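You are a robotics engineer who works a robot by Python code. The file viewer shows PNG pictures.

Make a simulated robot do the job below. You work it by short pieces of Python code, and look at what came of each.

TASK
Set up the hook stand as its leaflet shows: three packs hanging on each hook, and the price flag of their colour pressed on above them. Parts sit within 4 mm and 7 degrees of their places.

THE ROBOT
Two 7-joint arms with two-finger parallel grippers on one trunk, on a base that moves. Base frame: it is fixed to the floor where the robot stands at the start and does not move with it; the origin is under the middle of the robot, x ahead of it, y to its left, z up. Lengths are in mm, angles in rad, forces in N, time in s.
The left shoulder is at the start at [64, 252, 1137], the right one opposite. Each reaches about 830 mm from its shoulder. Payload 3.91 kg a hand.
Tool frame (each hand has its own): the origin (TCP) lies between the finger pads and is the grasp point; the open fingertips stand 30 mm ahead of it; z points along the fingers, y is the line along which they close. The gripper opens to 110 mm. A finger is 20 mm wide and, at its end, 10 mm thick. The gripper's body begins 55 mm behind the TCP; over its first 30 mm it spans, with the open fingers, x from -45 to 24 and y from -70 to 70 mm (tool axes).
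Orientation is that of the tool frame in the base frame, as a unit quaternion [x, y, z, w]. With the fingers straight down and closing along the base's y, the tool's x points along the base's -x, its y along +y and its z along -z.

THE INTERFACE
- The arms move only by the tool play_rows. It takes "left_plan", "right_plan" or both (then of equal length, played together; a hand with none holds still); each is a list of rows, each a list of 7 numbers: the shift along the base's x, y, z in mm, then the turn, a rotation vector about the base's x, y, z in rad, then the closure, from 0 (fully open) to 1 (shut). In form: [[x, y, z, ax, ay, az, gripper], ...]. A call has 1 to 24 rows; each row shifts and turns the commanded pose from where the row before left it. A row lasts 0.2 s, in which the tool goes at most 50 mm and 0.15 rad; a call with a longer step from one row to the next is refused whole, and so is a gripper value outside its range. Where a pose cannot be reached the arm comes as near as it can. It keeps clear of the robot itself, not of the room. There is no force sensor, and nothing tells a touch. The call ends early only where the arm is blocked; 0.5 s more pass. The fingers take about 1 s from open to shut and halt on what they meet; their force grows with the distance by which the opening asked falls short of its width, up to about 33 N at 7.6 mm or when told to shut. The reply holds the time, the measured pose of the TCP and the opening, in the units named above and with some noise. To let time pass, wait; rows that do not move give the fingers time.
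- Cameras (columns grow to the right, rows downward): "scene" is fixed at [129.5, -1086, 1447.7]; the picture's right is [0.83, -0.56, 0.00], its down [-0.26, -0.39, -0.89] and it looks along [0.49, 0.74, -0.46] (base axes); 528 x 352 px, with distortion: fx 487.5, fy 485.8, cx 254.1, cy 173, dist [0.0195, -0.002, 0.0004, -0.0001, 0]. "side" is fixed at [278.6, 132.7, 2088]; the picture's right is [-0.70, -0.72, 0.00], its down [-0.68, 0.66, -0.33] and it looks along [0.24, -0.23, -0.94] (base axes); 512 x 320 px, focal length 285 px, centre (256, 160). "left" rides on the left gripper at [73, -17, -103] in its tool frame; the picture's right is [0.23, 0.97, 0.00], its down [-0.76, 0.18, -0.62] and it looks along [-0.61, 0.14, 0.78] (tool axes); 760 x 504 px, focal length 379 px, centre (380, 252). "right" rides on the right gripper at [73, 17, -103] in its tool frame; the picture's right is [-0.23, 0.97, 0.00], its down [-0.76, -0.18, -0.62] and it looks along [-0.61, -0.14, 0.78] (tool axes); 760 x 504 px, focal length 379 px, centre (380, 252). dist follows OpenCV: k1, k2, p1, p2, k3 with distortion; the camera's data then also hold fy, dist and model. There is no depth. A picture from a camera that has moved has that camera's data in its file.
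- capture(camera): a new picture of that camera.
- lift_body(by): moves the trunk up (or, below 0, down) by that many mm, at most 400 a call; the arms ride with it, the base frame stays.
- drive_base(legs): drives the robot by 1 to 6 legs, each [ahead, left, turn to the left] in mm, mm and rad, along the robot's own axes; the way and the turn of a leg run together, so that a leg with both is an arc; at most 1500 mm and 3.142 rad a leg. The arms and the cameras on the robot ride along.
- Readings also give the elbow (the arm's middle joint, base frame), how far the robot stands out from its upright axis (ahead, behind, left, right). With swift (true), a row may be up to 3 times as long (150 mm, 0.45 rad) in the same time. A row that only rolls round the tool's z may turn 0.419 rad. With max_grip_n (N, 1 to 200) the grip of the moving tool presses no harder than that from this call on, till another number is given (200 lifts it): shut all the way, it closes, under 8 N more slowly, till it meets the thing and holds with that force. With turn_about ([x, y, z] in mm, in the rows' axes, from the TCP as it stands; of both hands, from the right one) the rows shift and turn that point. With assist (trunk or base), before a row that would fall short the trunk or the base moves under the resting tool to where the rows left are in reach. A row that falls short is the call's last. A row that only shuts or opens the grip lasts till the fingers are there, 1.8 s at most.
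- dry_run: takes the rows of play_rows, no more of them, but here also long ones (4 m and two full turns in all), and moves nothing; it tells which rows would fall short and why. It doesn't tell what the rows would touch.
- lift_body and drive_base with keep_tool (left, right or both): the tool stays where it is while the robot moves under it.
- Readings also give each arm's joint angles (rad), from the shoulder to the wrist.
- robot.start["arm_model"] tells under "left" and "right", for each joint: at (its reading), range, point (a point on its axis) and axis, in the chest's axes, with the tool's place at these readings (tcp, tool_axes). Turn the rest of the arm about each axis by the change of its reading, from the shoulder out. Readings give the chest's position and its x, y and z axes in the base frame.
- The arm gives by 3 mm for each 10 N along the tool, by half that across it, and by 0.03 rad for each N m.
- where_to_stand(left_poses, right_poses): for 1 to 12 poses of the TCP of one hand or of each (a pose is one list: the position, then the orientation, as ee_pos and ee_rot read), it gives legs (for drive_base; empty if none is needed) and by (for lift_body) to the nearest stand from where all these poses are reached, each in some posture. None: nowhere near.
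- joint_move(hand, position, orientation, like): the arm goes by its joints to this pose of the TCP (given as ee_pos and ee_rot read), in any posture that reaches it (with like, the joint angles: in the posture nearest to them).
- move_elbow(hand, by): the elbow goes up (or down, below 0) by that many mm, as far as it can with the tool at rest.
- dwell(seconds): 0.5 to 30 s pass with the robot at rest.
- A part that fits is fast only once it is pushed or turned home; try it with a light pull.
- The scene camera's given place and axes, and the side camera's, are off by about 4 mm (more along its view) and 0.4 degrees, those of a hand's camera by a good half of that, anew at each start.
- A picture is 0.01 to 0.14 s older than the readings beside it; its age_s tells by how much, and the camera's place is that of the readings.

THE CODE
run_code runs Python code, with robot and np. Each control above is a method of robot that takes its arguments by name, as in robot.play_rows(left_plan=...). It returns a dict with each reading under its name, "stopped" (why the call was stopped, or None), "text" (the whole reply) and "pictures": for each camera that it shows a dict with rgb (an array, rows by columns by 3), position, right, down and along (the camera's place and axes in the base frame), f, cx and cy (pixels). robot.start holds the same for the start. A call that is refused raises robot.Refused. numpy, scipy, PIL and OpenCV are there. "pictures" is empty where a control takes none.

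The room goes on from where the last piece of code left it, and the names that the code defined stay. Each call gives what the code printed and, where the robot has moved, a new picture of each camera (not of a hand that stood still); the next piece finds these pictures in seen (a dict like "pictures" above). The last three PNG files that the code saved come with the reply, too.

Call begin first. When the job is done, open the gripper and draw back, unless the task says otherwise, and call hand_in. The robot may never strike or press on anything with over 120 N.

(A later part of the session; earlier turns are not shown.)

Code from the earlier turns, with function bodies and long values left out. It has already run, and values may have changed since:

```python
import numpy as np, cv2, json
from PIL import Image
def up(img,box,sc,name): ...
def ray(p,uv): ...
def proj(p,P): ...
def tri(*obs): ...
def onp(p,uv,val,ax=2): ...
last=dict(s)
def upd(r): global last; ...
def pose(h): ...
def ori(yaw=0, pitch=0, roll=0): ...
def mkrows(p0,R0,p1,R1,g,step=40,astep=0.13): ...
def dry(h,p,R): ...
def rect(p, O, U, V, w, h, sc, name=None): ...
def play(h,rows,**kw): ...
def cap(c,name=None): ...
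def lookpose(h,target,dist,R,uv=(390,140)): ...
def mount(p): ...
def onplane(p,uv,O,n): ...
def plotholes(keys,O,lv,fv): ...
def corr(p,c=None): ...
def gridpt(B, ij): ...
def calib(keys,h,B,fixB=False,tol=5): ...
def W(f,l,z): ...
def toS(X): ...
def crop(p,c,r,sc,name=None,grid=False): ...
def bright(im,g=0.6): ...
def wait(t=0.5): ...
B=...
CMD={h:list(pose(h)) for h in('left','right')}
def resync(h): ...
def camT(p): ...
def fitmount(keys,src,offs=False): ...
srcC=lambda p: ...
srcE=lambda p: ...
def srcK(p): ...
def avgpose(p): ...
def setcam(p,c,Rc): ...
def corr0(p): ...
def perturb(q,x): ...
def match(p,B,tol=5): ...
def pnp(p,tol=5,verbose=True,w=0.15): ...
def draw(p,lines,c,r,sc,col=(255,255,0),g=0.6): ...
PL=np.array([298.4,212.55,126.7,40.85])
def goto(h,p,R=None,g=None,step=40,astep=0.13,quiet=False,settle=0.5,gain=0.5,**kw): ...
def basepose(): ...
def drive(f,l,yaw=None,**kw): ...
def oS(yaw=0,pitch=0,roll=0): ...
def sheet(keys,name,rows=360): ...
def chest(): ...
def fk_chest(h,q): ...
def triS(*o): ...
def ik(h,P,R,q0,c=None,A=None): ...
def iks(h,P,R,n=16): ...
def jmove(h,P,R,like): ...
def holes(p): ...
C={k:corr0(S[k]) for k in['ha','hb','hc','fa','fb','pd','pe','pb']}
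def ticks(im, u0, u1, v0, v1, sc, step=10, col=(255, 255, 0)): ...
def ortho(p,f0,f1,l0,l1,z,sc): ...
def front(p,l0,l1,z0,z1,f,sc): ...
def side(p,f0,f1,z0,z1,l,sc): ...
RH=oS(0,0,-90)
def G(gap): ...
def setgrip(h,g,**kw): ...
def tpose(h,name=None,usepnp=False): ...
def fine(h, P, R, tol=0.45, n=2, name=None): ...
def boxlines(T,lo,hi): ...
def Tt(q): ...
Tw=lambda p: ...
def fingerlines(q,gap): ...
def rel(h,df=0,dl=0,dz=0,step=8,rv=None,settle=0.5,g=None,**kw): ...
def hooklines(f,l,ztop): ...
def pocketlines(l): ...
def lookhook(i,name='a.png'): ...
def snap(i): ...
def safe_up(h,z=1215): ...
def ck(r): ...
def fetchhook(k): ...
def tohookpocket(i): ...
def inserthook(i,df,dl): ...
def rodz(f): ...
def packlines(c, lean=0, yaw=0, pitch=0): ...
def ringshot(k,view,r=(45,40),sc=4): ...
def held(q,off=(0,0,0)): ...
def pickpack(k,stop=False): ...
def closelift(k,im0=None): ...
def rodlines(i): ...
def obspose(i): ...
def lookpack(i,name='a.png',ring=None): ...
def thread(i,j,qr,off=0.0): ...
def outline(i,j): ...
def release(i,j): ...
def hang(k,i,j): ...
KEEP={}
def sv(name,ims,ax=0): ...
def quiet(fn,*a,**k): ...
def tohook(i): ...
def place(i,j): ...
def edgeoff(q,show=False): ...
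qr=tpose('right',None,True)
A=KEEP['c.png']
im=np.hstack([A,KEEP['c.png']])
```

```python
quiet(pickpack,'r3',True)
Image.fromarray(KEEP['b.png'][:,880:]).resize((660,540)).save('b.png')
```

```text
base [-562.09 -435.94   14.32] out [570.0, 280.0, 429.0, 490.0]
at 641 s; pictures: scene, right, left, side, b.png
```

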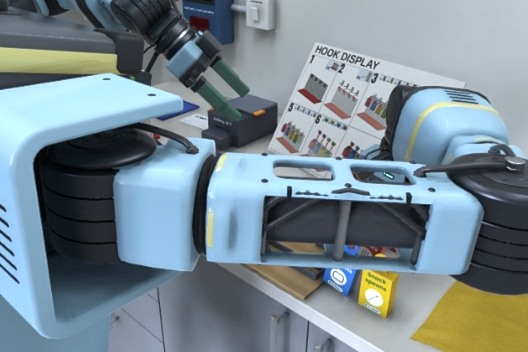

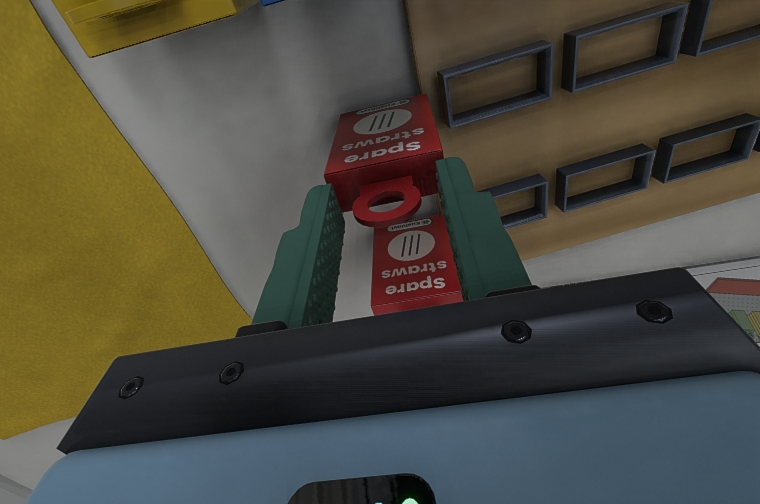

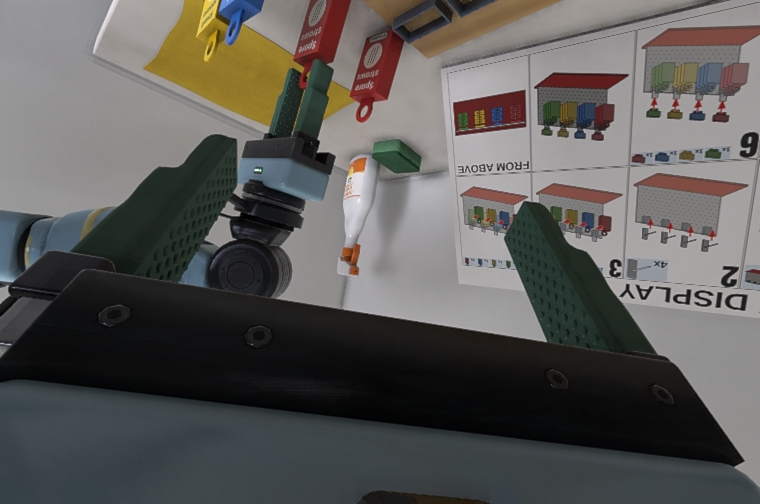

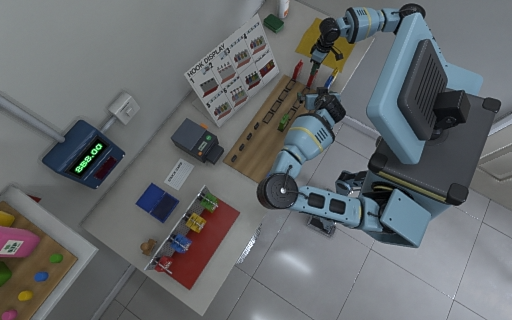

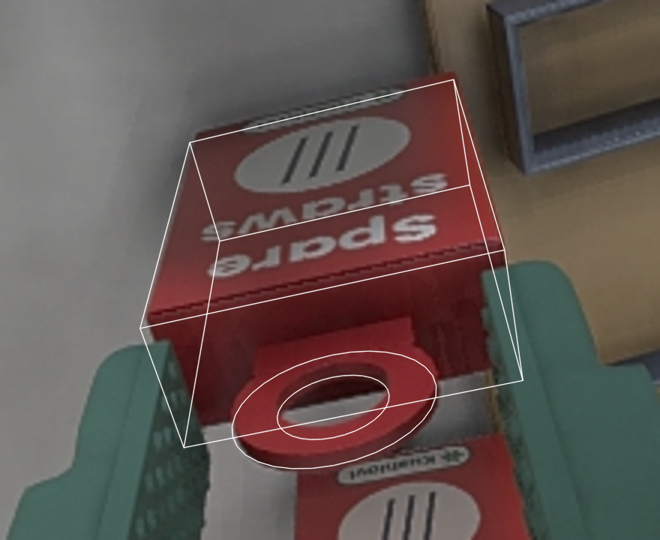

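```python
_pnp=pnp
def pnp(p,tol=5,verbose=True,w=0.15):
    if len(match(p,B,tol))<12:
        if verbose: print('few holes')
        return corr0(p)
    return _pnp(p,tol,verbose,w)
def show(ims,name='c.png',s=0.7):
    n=min(i.shape[0] for i in ims); im=np.hstack([i[:n] for i in ims]); Image.fromarray(im).resize((int(im.shape[1]*s),int(im.shape[0]*s)),Image.LANCZOS).save(name)
quiet(closelift,'r3'); quiet(place,0,1); show([KEEP['a.png'][:,:800],KEEP['c.png']])
```

```text
right gap 25.4 
gap 25.4
base [-567.27  426.18   13.64] out [457.0, 280.0, 430.0, 564.0]
few holes
ring by right hand [ -90.02  297.92 1101.24]
off: front edge at [11.11 10.5 ]
off -1.306078829734517
few holes
ring [ -48.06  298.22 1100.18]
few holes
at 670 s; pictures: scene, right, left, side, c.png
```

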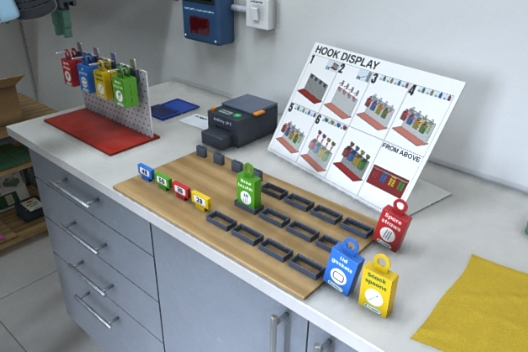

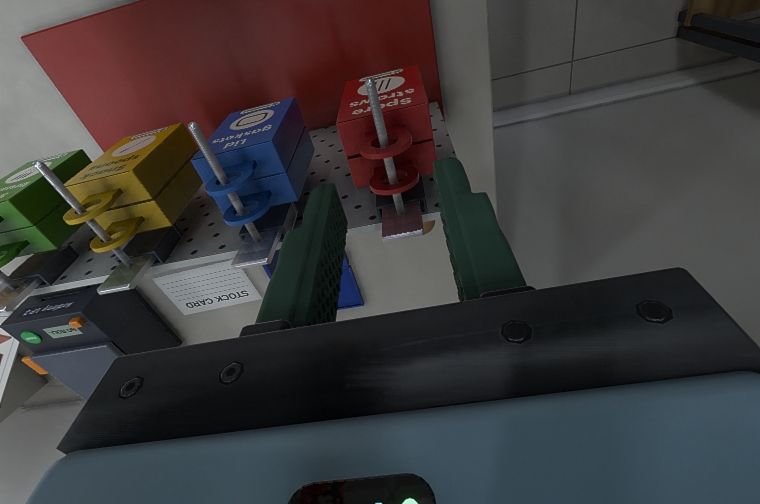

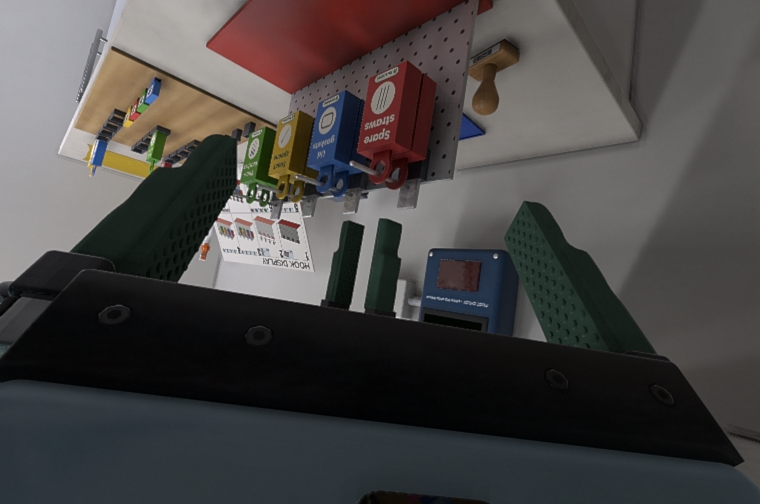

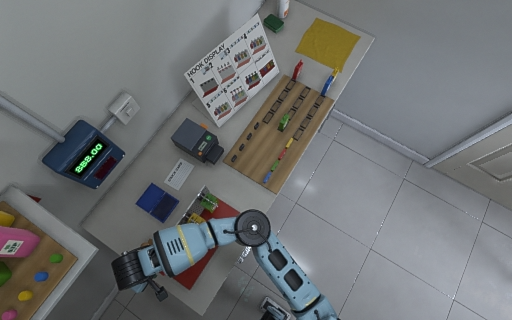

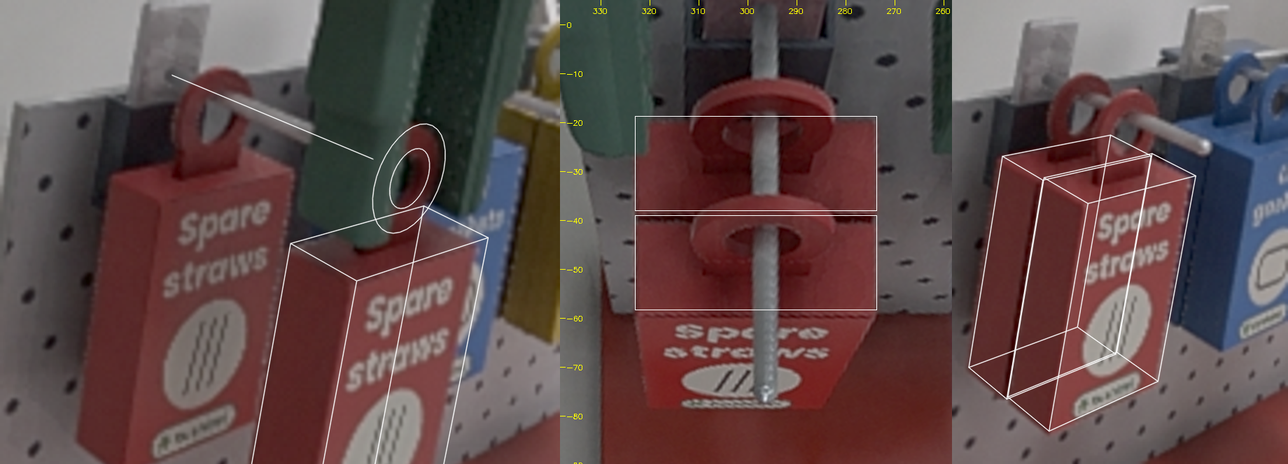

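```python
quiet(hang,'g3',3,2); show([KEEP['c.png']],s=0.9)
```

```text
base [-565.91 -249.56   13.92] out [567.0, 280.0, 507.0, 438.0]
right gap 25.9 
gap 25.9
base [-558.23  250.59   13.81] out [461.0, 280.0, 508.0, 565.0]
few holes
ring by right hand [ -88.39   39.79 1103.01]
off: front edge at [10.26  9.87]
off -0.5678517173339905
few holes
ring [ -71.53   41.33 1101.34]
few holes
at 706 s; pictures: scene, right, left, side, c.png
```

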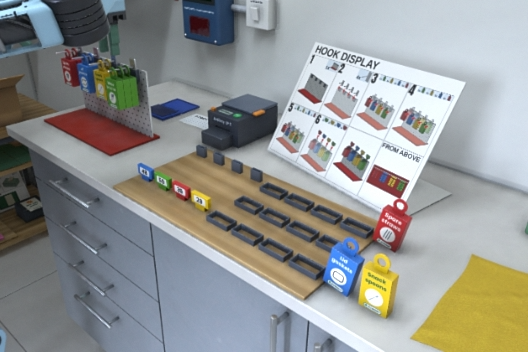

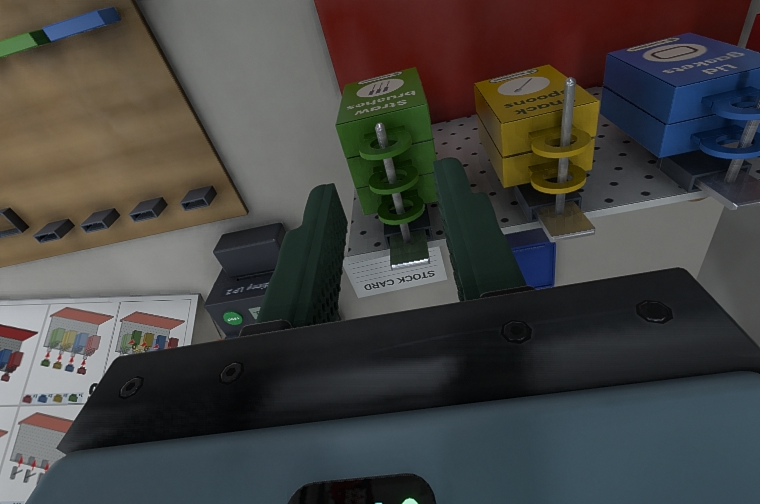

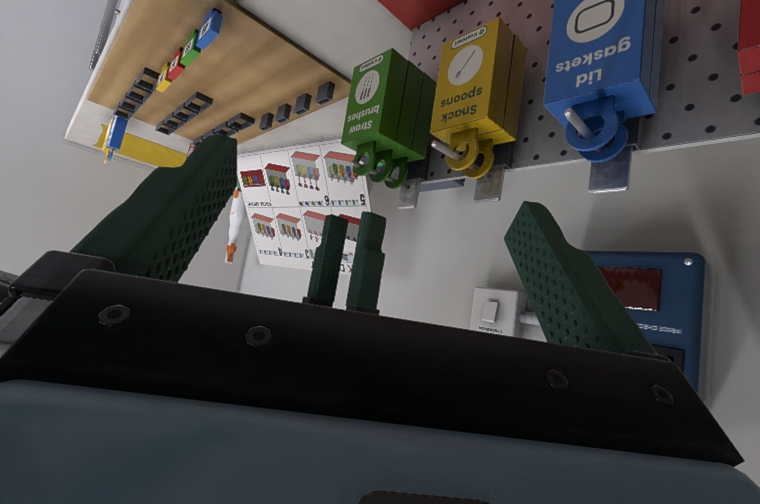

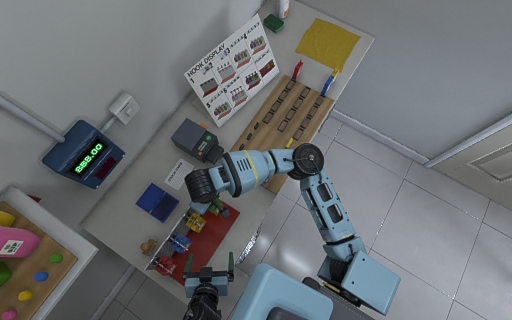

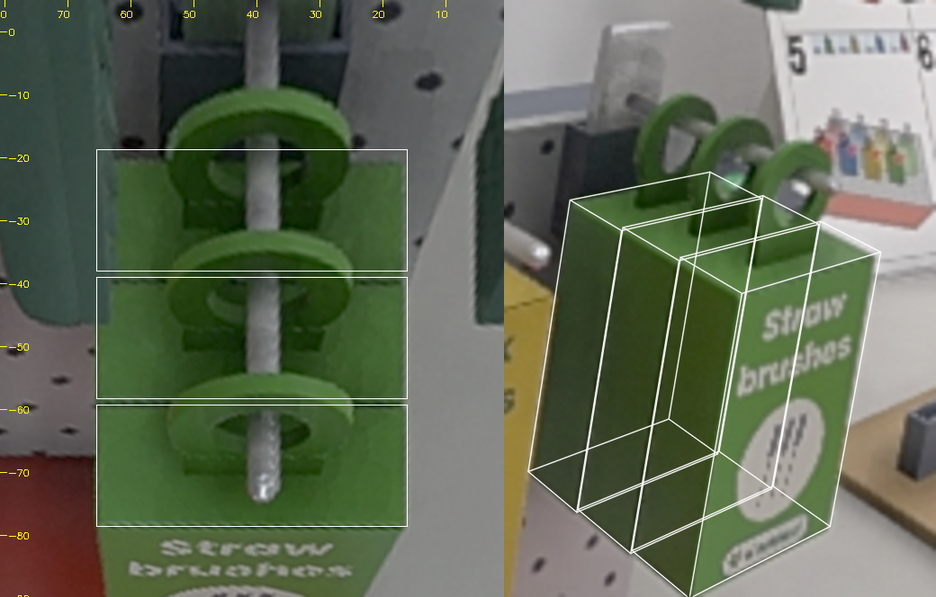

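```python
quiet(hang,'y3',2,2); A=KEEP['c.png']
quiet(hang,'b3',1,2); show([A,KEEP['c.png']])
```

```text
base [-567.38 -426.57   13.64] out [541.0, 280.0, 417.0, 512.0]
right gap 25.7 
gap 25.7
base [-564.35  319.45   13.35] out [470.0, 280.0, 418.0, 556.0]
few holes
ring by right hand [ -89.25  126.66 1102.43]
off: front edge at [11.02 10.92]
off -1.4720426280203167
ring [ -68.52  125.51 1100.19]
base [-556.99 -443.93   14.15] out [546.0, 280.0, 443.0, 495.0]
right gap 25.5 
gap 25.5
base [-570.42  401.55   14.44] out [456.0, 280.0, 444.0, 568.0]
few holes
ring by right hand [ -90.95  211.21 1102.14]
off: front edge at [11.02 11.19]
off -1.602088841951085
few holes
ring [ -67.64  212.53 1102.15]
at 785 s; pictures: scene, right, left, side, c.png
```

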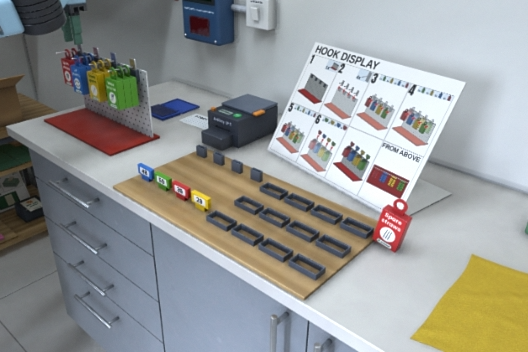

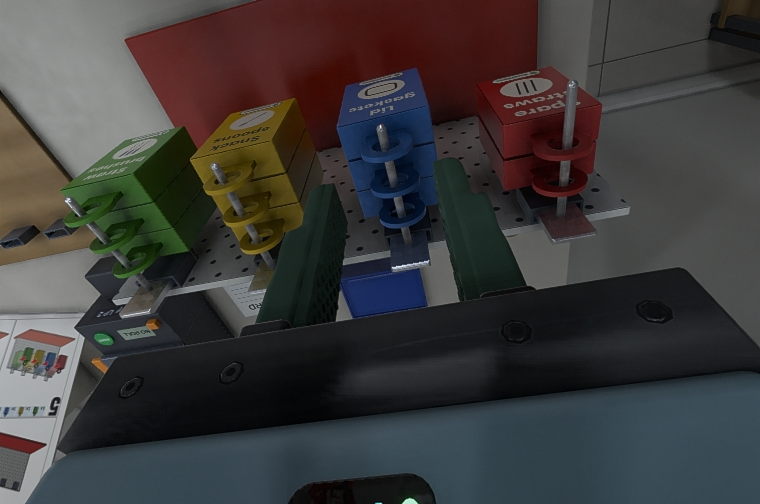

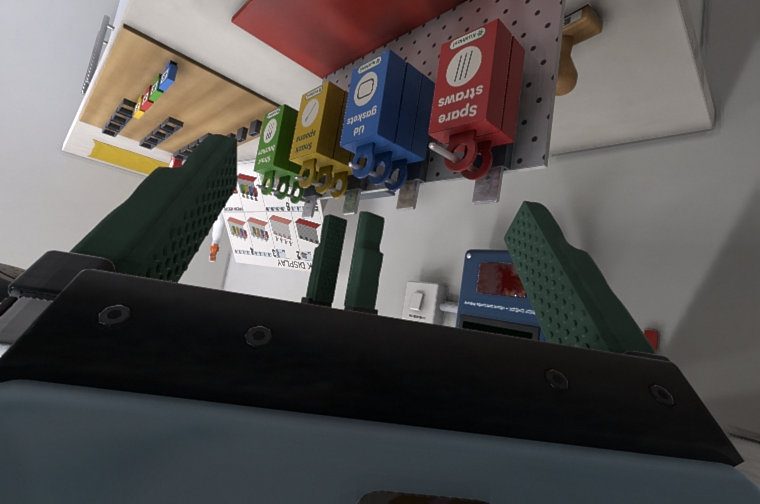

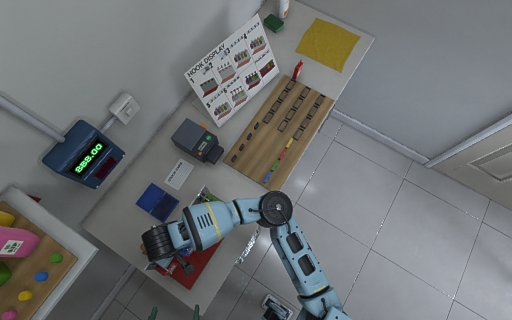

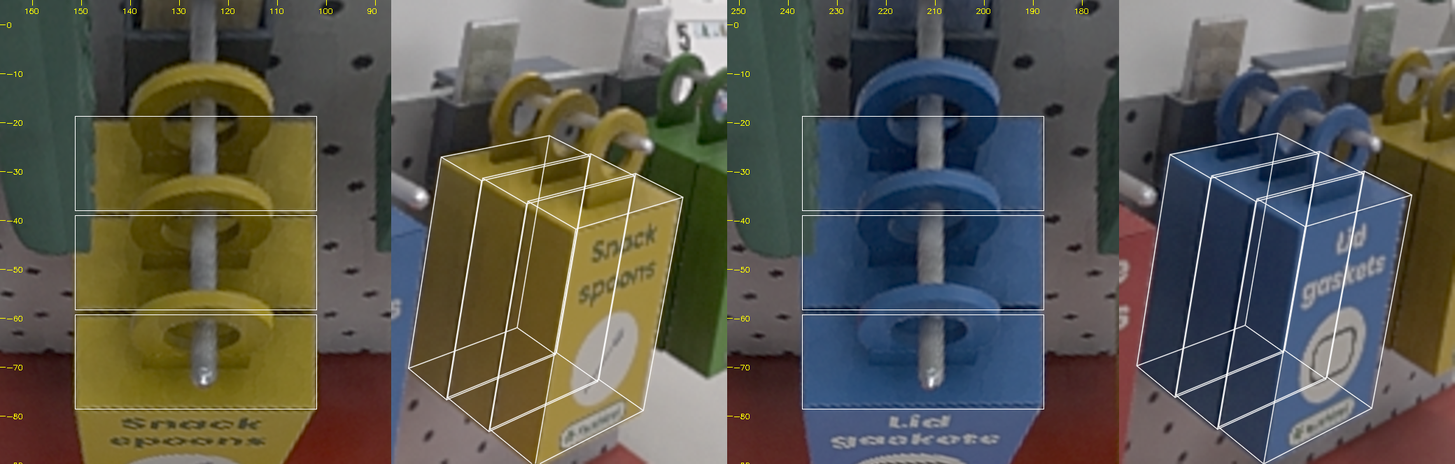

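```python
quiet(hang,'r2',0,2); show([KEEP['c.png']],s=0.9)
A=ortho(C['fa'],-185,-140,-405,-170,940,5); Bm=front(C['fb'],-405,-170,900,955,-168,5)
Image.fromarray(np.vstack([A,Bm])).save('a.png')
```

```text
base [-556.51 -432.74   14.09] out [548.0, 280.0, 436.0, 501.0]
right gap 25.4 
gap 25.4
base [-562.85  435.72   13.69] out [461.0, 280.0, 436.0, 566.0]
few holes
ring by right hand [ -89.31  297.5  1101.46]
off: front edge at [11.14 10.42]
off -1.2775645004254041
few holes
ring [ -67.44  298.99 1101.93]
few holes
at 829 s; pictures: scene, right, left, side, c.png, a.png
```

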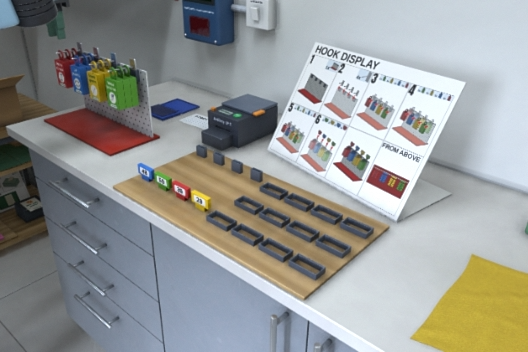

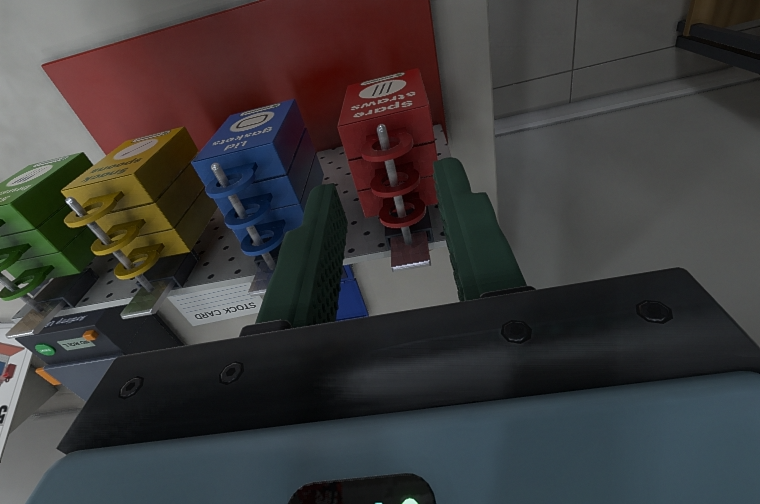

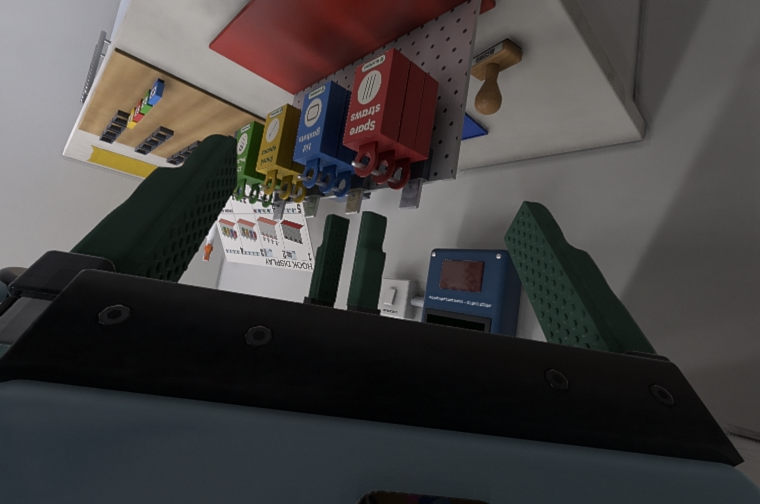

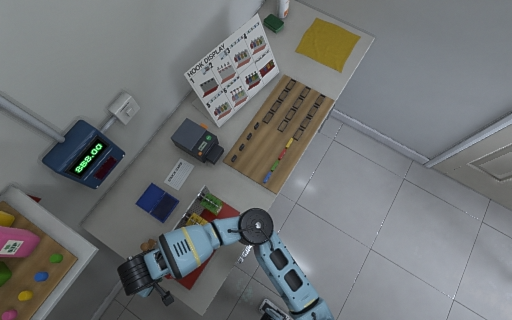

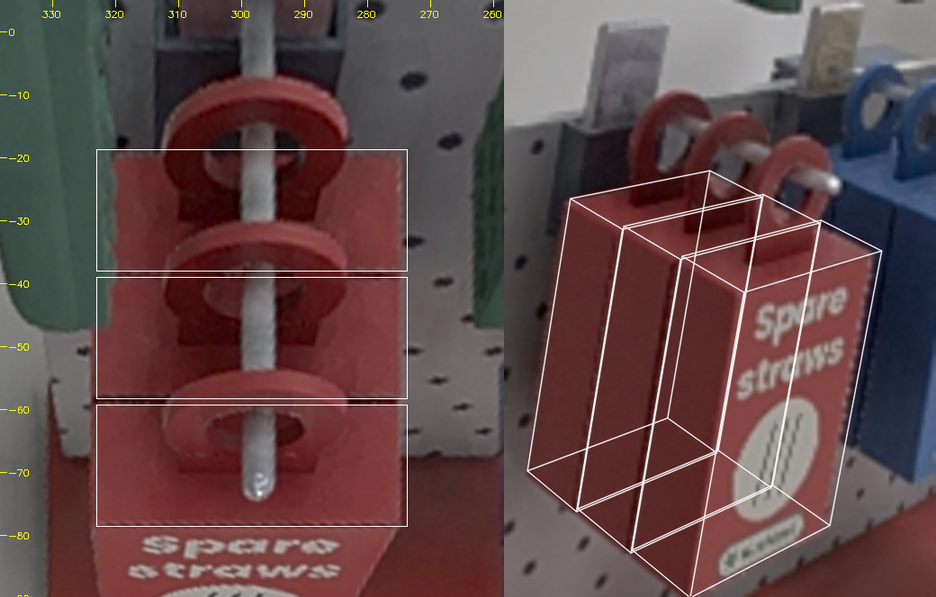

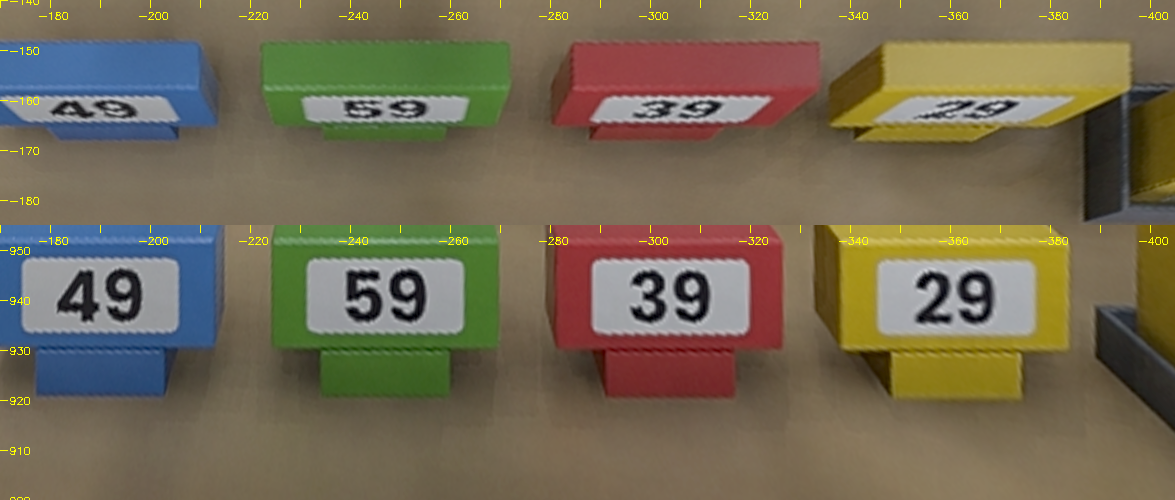

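```python
FL={'blue':-184.9,'green':-247.0,'red':-309.0,'yellow':-371.0}; FF=-153.0; FT=940.7; FD=12.5
def flaglines(f,l,zt): return boxlines(Tw,(f-4.8,l-25,zt-24),(f+4.8,l+25,zt))+boxlines(Tw,(f-4.8,l-13.9,zt-34),(f+4.8,l+13.9,zt-24))
def toflag(col):
    l=FL[col]
    safe_up('right',1215)
    bl=basepose()[1]
    ck(goto('right',W(-100,bl-220,1215),RH,g=G(24),quiet=True,settle=0))
    drive(-590,l+260)
    ck(goto('right',W(FF,l,1100),RH,quiet=True,settle=0))
    ck(goto('right',W(FF,l,FT+45),RH,quiet=True))
    q=fine('right',W(FF,l,FT+45),RH,n=1)
    im0=draw(q,flaglines(FF,l,FT),(385,140),(60,110),3,col=(255,255,255),g=0.8)
    ck(goto('right',W(FF,l,FT+FD),RH,step=10,quiet=True))
    q=fine('right',W(FF,l,FT+FD),RH)
    im1=draw(q,flaglines(FF,l,FT),(385,170),(60,110),3,col=(255,255,255),g=0.8)
    return [im0,im1]
ims=toflag('green'); show(ims,s=1)
```

```text
base [-590.06   11.19   14.27] out [522.0, 280.0, 494.0, 524.0]
fine right [-152.8  -246.91  984.77] ang [0.09 0.02 0.01] iters 1
fine right [-152.46 -249.08  953.25] ang [ 0.04  0.06 -0.03] iters 2
at 845 s; pictures: scene, right, left, side, c.png
```

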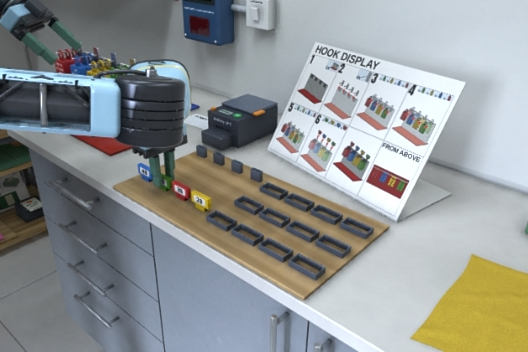

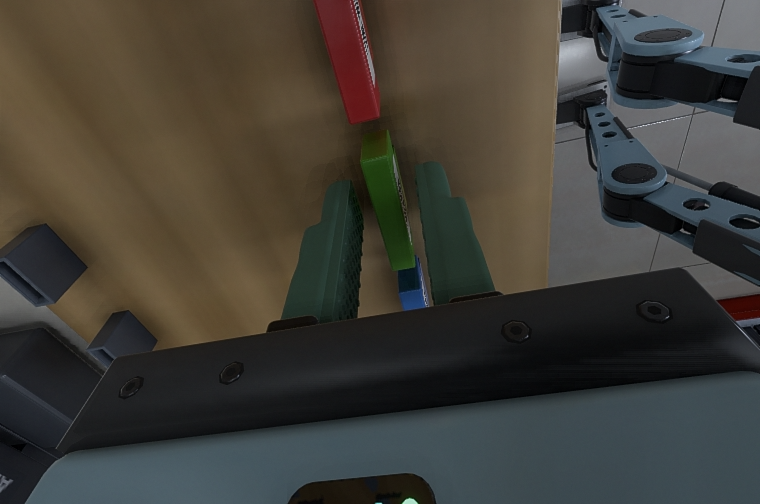

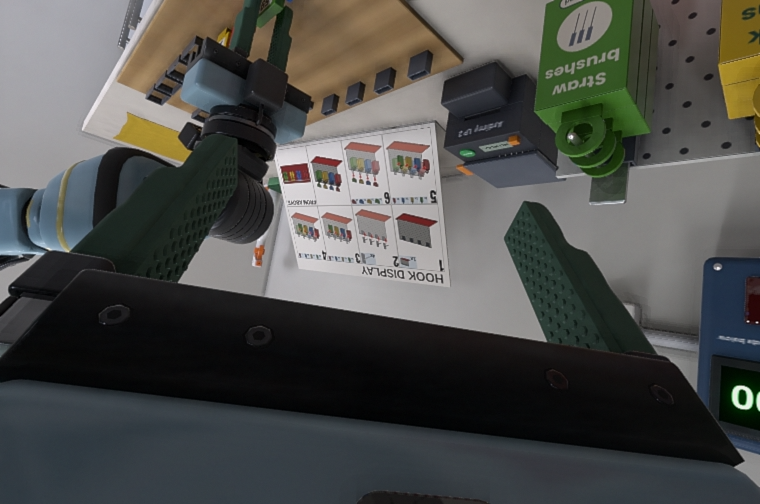

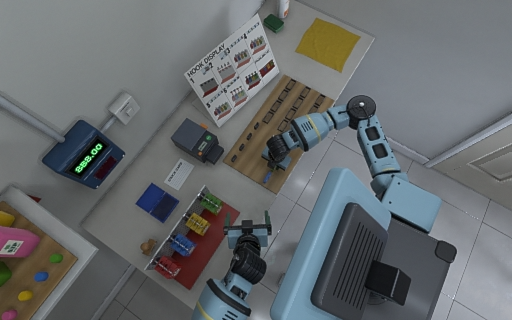

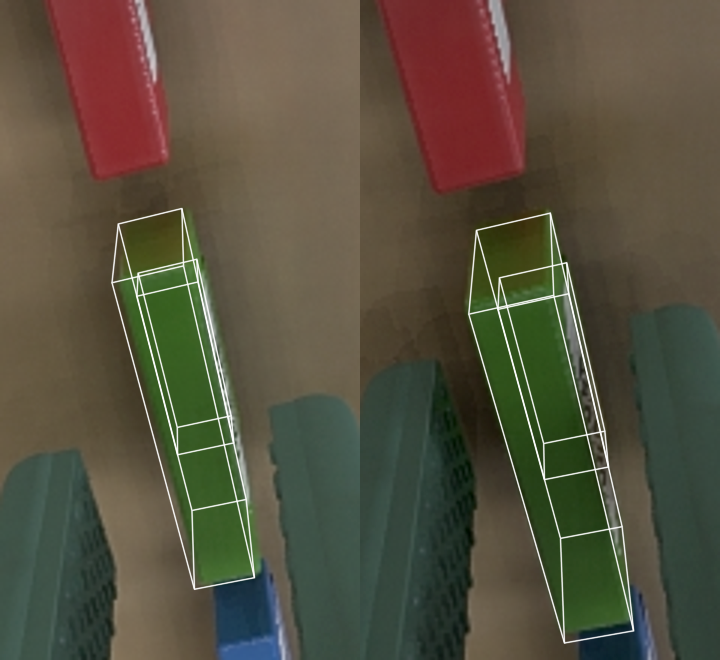

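```python
def liftflag():
    setgrip('right',G(12),max_grip_n=200)
    setgrip('right',1.0)
    if not 6.5<last['right_finger_gap']<11: raise RuntimeError('gap')
    rel('right',0,0,20,step=7,settle=0)
    safe_up('right',1225)
def platelines(i,f=-6.0): return boxlines(Tw,(f-2,PL[i]-11,1093),(f+2,PL[i]+11,1118.7))
def lookflag(i,z0=1095,z1=1185):
    ql=tpose('left',None,True); qr=tpose('right'); s_=toS(qr['T'][0]); print('tcp',s_)
    A=front(ql,PL[i]-35,PL[i]+35,z0,z1,-8,8)
    Bm=draw(qr,platelines(i)+flaglines(s_[0],s_[1],s_[2]-FD)[:2],(385,150),(40,60),6,col=(255,255,255),g=0.7)
    return ql,qr,[A,Bm]
def overplate(i):
    bl=basepose()[1]
    ck(goto('right',W(-60,bl-200,1225),RH,quiet=True))
    drive(-565,min(PL[i]+130,400))
    Ro=oS(-25,45); Po=lookpose('left',W(-6,PL[i],1115),310,Ro,uv=(350,170))
    ck(goto('right',W(-6,PL[i],1225),RH,quiet=True))
    print('obs',toS(Po)); goto('left',Po,Ro,quiet=True)
    ck(goto('right',W(-6,PL[i],1200),RH,quiet=True))
    fine('right',W(-6,PL[i],1200),RH,n=1)
    return lookflag(i,1095,1190)
liftflag(); ql,qr,ims=overplate(3); show(ims,s=1)
```

```text
right gap 11.7 
right gap 8.7 
right cmd [-152.46 -249.08  973.25] read [-153.89 -248.84  973.4 ] gap 8.7
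base [-563.95  170.76   13.69] out [582.0, 280.0, 494.0, 477.0]
obs [-156.98  120.3  1189.8 ]
fine right [  -6.94   40.69 1200.2 ] ang [-0.28 -0.1   0.07] iters 1
pnp n 26 dpos [-0.06  0.63 -0.44] drot [ 0.05 -0.05 -0.01] rms 1.07
tcp [  -6.94   40.69 1200.2 ]
at 861 s; pictures: scene, right, left, side, c.png
```

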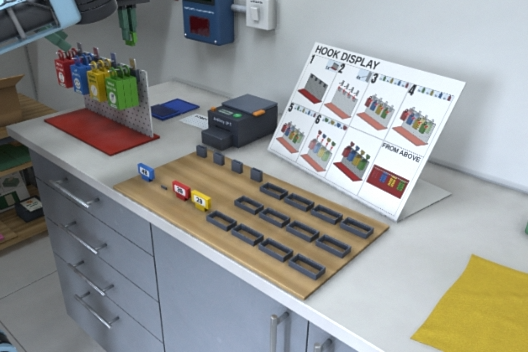

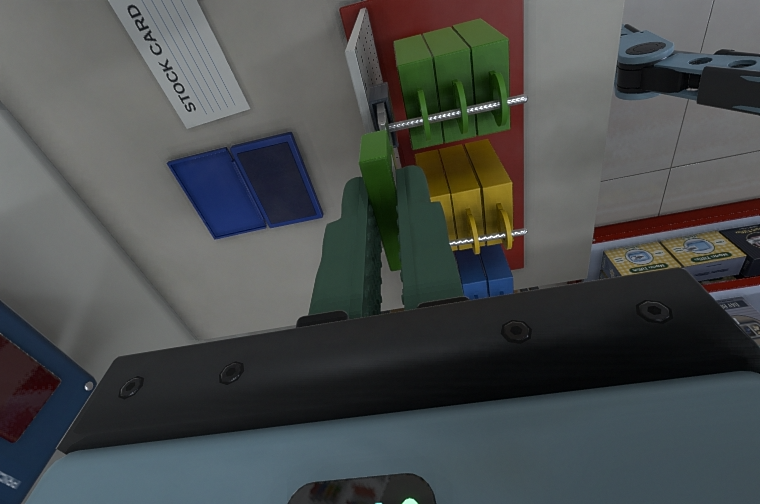

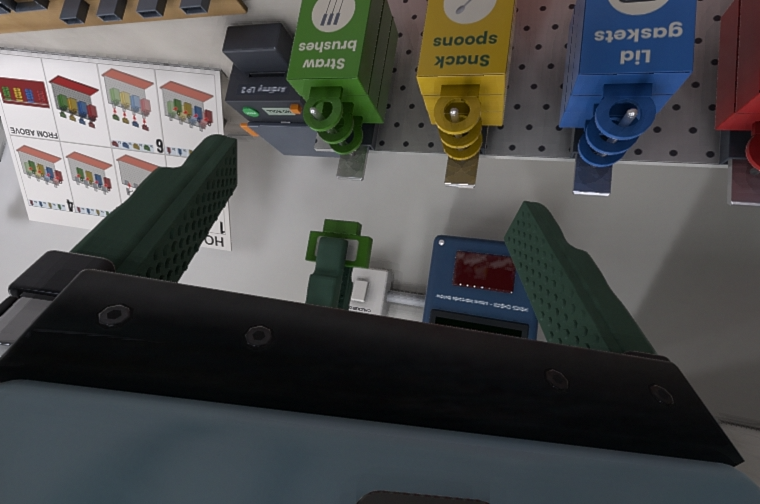

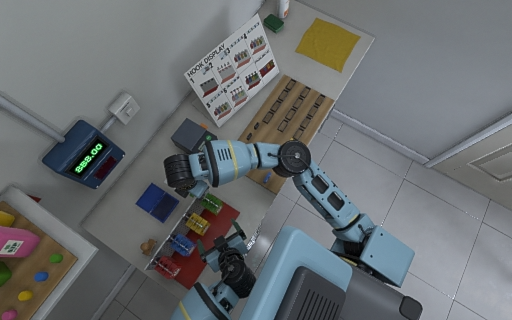

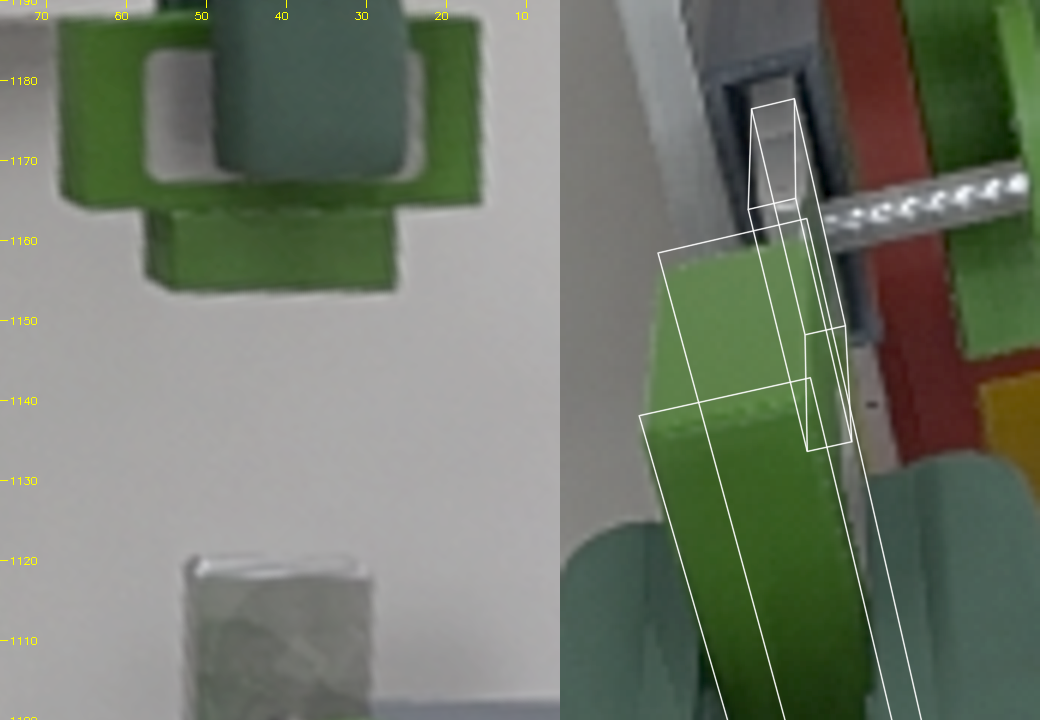

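```python
rel('right',0.6,-1.4,-33,step=10)
def flagview(i,z0=1095,z1=1160):
    ql=pnp(cap('left'),verbose=False); return front(ql,PL[i]-32,PL[i]+35,z0,z1,-6.3,8)
show([flagview(3)],s=1)
```

```text
right cmd [  -5.87   39.37 1167.1 ] read [  -4.75   39.07 1167.5 ] gap 8.7
at 862 s; pictures: scene, right, side, c.png
```

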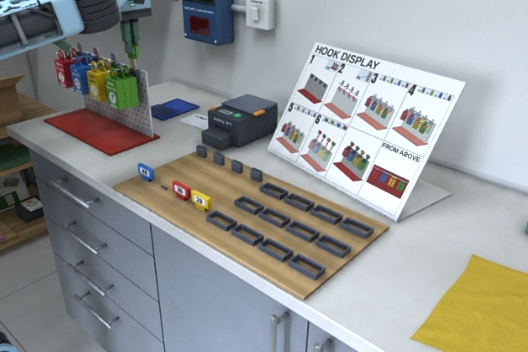

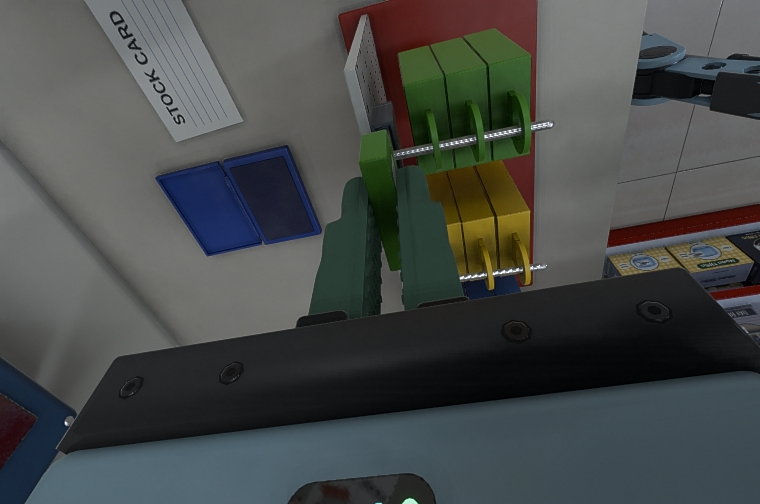

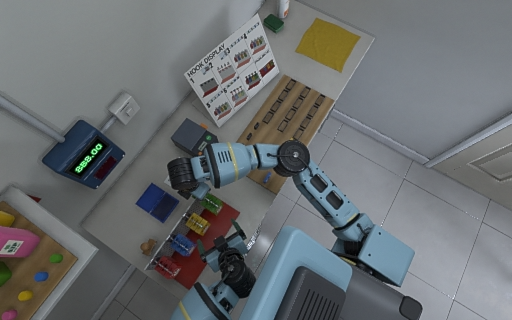

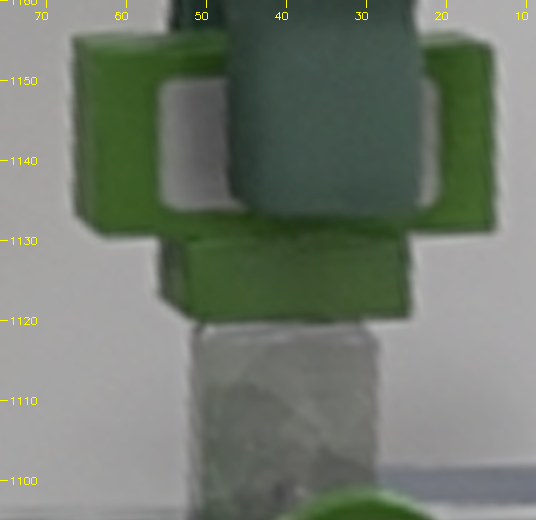

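```python
ims=[]
for k in range(5):
    rel('right',0,0,-3,step=1.5)
    if k in(1,3,4): ims.append(flagview(3,1095,1150))
    if toS(last['right_ee_pos'])[2]-toS(CMD['right'][0])[2]>4.5: ims.append(flagview(3,1095,1150)); break
show(ims,s=0.8)
```

```text
right cmd [  -5.87   39.37 1164.1 ] read [  -5.41   41.48 1165.5 ] gap 8.7
right cmd [  -5.87   39.37 1161.1 ] read [  -7.07   38.79 1161.4 ] gap 8.7
right cmd [  -5.87   39.37 1158.1 ] read [  -6.34   38.42 1158.2 ] gap 8.7
right cmd [  -5.87   39.37 1155.1 ] read [  -6.72   39.43 1156.4 ] gap 8.7
right cmd [  -5.87   39.37 1152.1 ] read [  -6.86   39.26 1156.4 ] gap 8.7
at 868 s; pictures: scene, right, side, c.png
```

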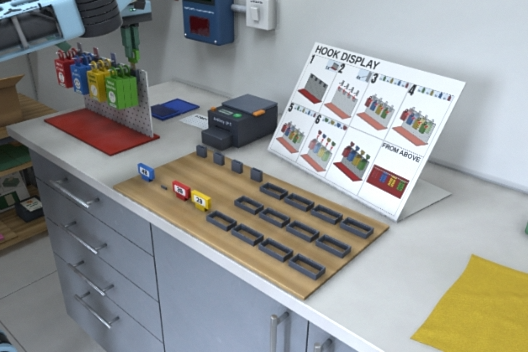

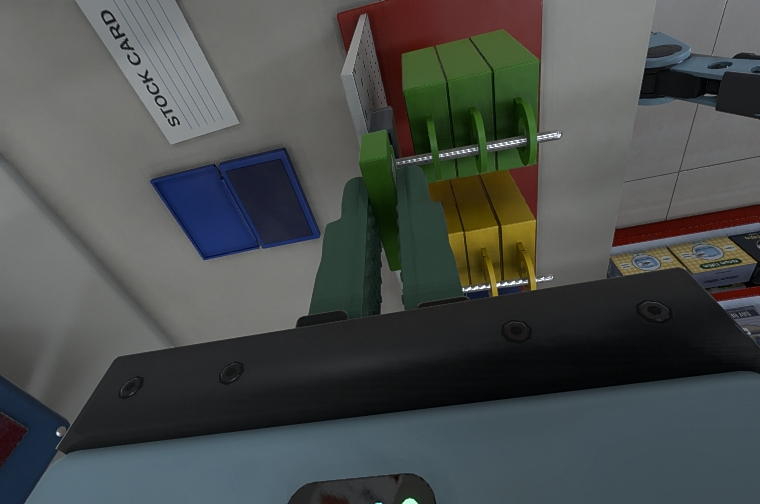

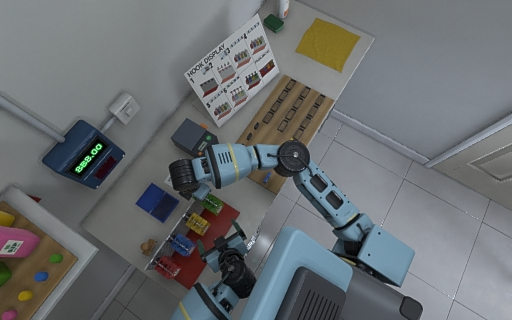

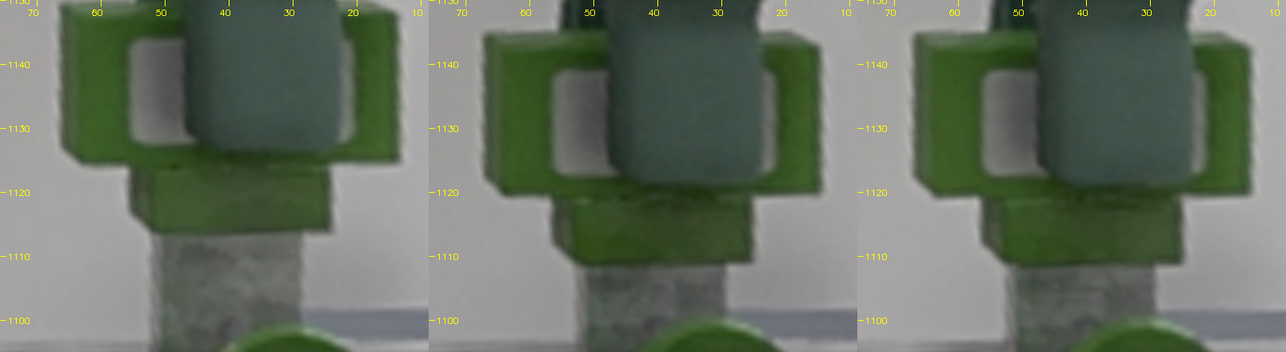

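```python
ims=[]
for k in range(4):
    rel('right',0,0,-2,step=1); ims.append(flagview(3,1095,1150))
show(ims,s=0.65)
```

```text
right cmd [  -5.87   39.37 1150.1 ] read [  -6.86   39.26 1156.3 ] gap 8.7
right cmd [  -5.87   39.37 1148.1 ] read [  -7.05   39.3  1156.3 ] gap 8.7
right cmd [  -5.87   39.37 1146.1 ] read [  -7.15   39.33 1156.2 ] gap 8.7
right cmd [  -5.87   39.37 1144.1 ] read [  -7.37   39.28 1156.2 ] gap 8.7
at 872 s; pictures: scene, side, c.png
```

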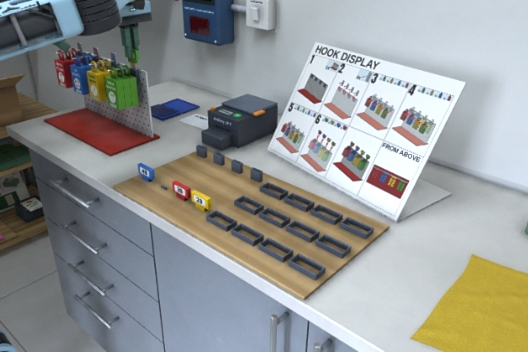

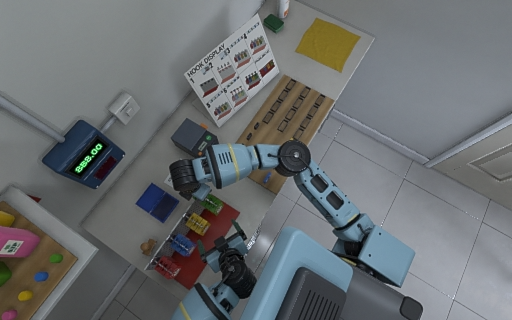

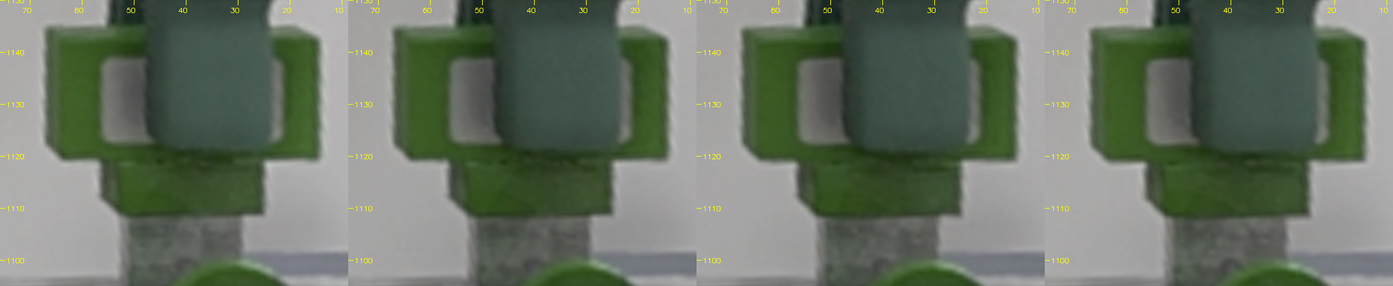

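```python
ims=[]
rel('right',0,0,12,step=3); ims.append(flagview(3,1080,1150))
rel('right',0,0,2.5,step=1.5); ims.append(flagview(3,1080,1150))
rel('right',0,0,-4.5,step=1.5); ims.append(flagview(3,1080,1150))
show(ims,s=0.85)
```

```text
right cmd [  -5.87   39.37 1156.1 ] read [  -7.09   40.03 1156.6 ] gap 8.7
right cmd [  -5.87   39.37 1158.6 ] read [  -6.53   39.8  1159.4 ] gap 8.7
right cmd [  -5.87   39.37 1154.1 ] read [  -6.21   39.41 1156.  ] gap 8.7
at 876 s; pictures: scene, side, c.png
```

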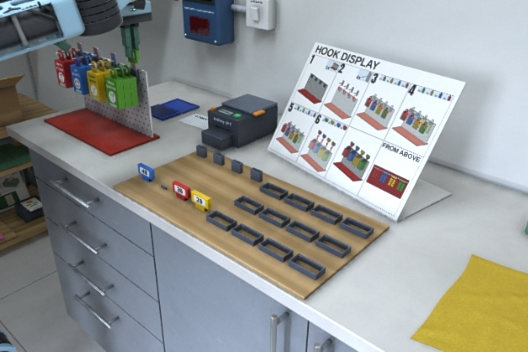

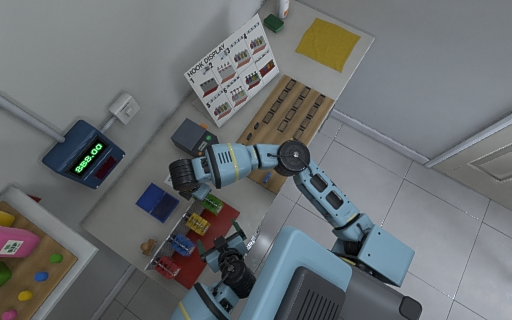

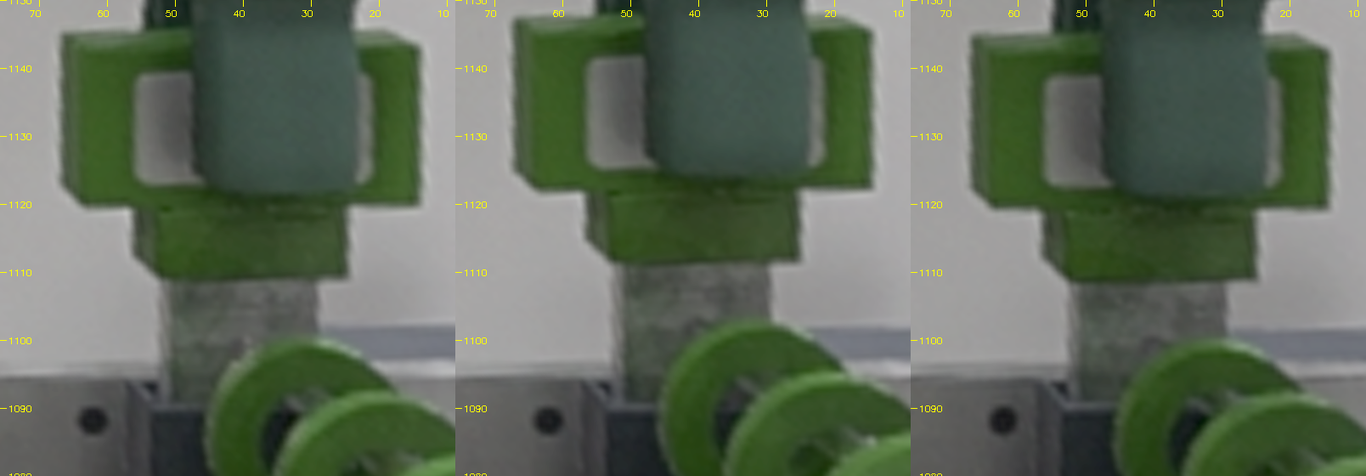

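```python
def letgo(i):
    z=toS(last['right_ee_pos'])[2]-toS(CMD['right'][0])[2]
    rel('right',0,0,z-1,step=3)
    setgrip('right',G(20))
    rel('right',0,0,45,step=10)
    return flagview(i,1080,1150)
rel('right',0,0,-3,step=1.5)
A=letgo(3)
ims=quiet(toflag,'yellow'); quiet(liftflag); ql,qr,im2=overplate(2); show([np.pad(A,((0,160),(0,0),(0,0)))]+im2,s=0.9)
```

```text
right cmd [  -5.87   39.37 1151.1 ] read [  -6.09   39.49 1155.9 ] gap 8.7
right cmd [  -5.87   39.37 1154.9 ] read [  -5.97   39.56 1156.  ] gap 8.7
right gap 19.8 
right cmd [  -5.87   39.37 1199.9 ] read [  -5.94   39.25 1199.6 ] gap 19.8
base [-588.34 -110.16   13.35] out [520.0, 280.0, 372.0, 523.0]
base [-564.85  260.38   13.41] out [583.0, 280.0, 372.0, 471.0]
obs [-156.98  206.15 1189.8 ]
fine right [  -6.01  126.02 1199.49] ang [-0.15  0.49  0.11] iters 1
pnp n 21 dpos [-0.07  0.04 -0.14] drot [0.03 0.04 0.03] rms 0.31
tcp [  -6.01  126.02 1199.49]
at 911 s; pictures: scene, right, left, side, c.png
```

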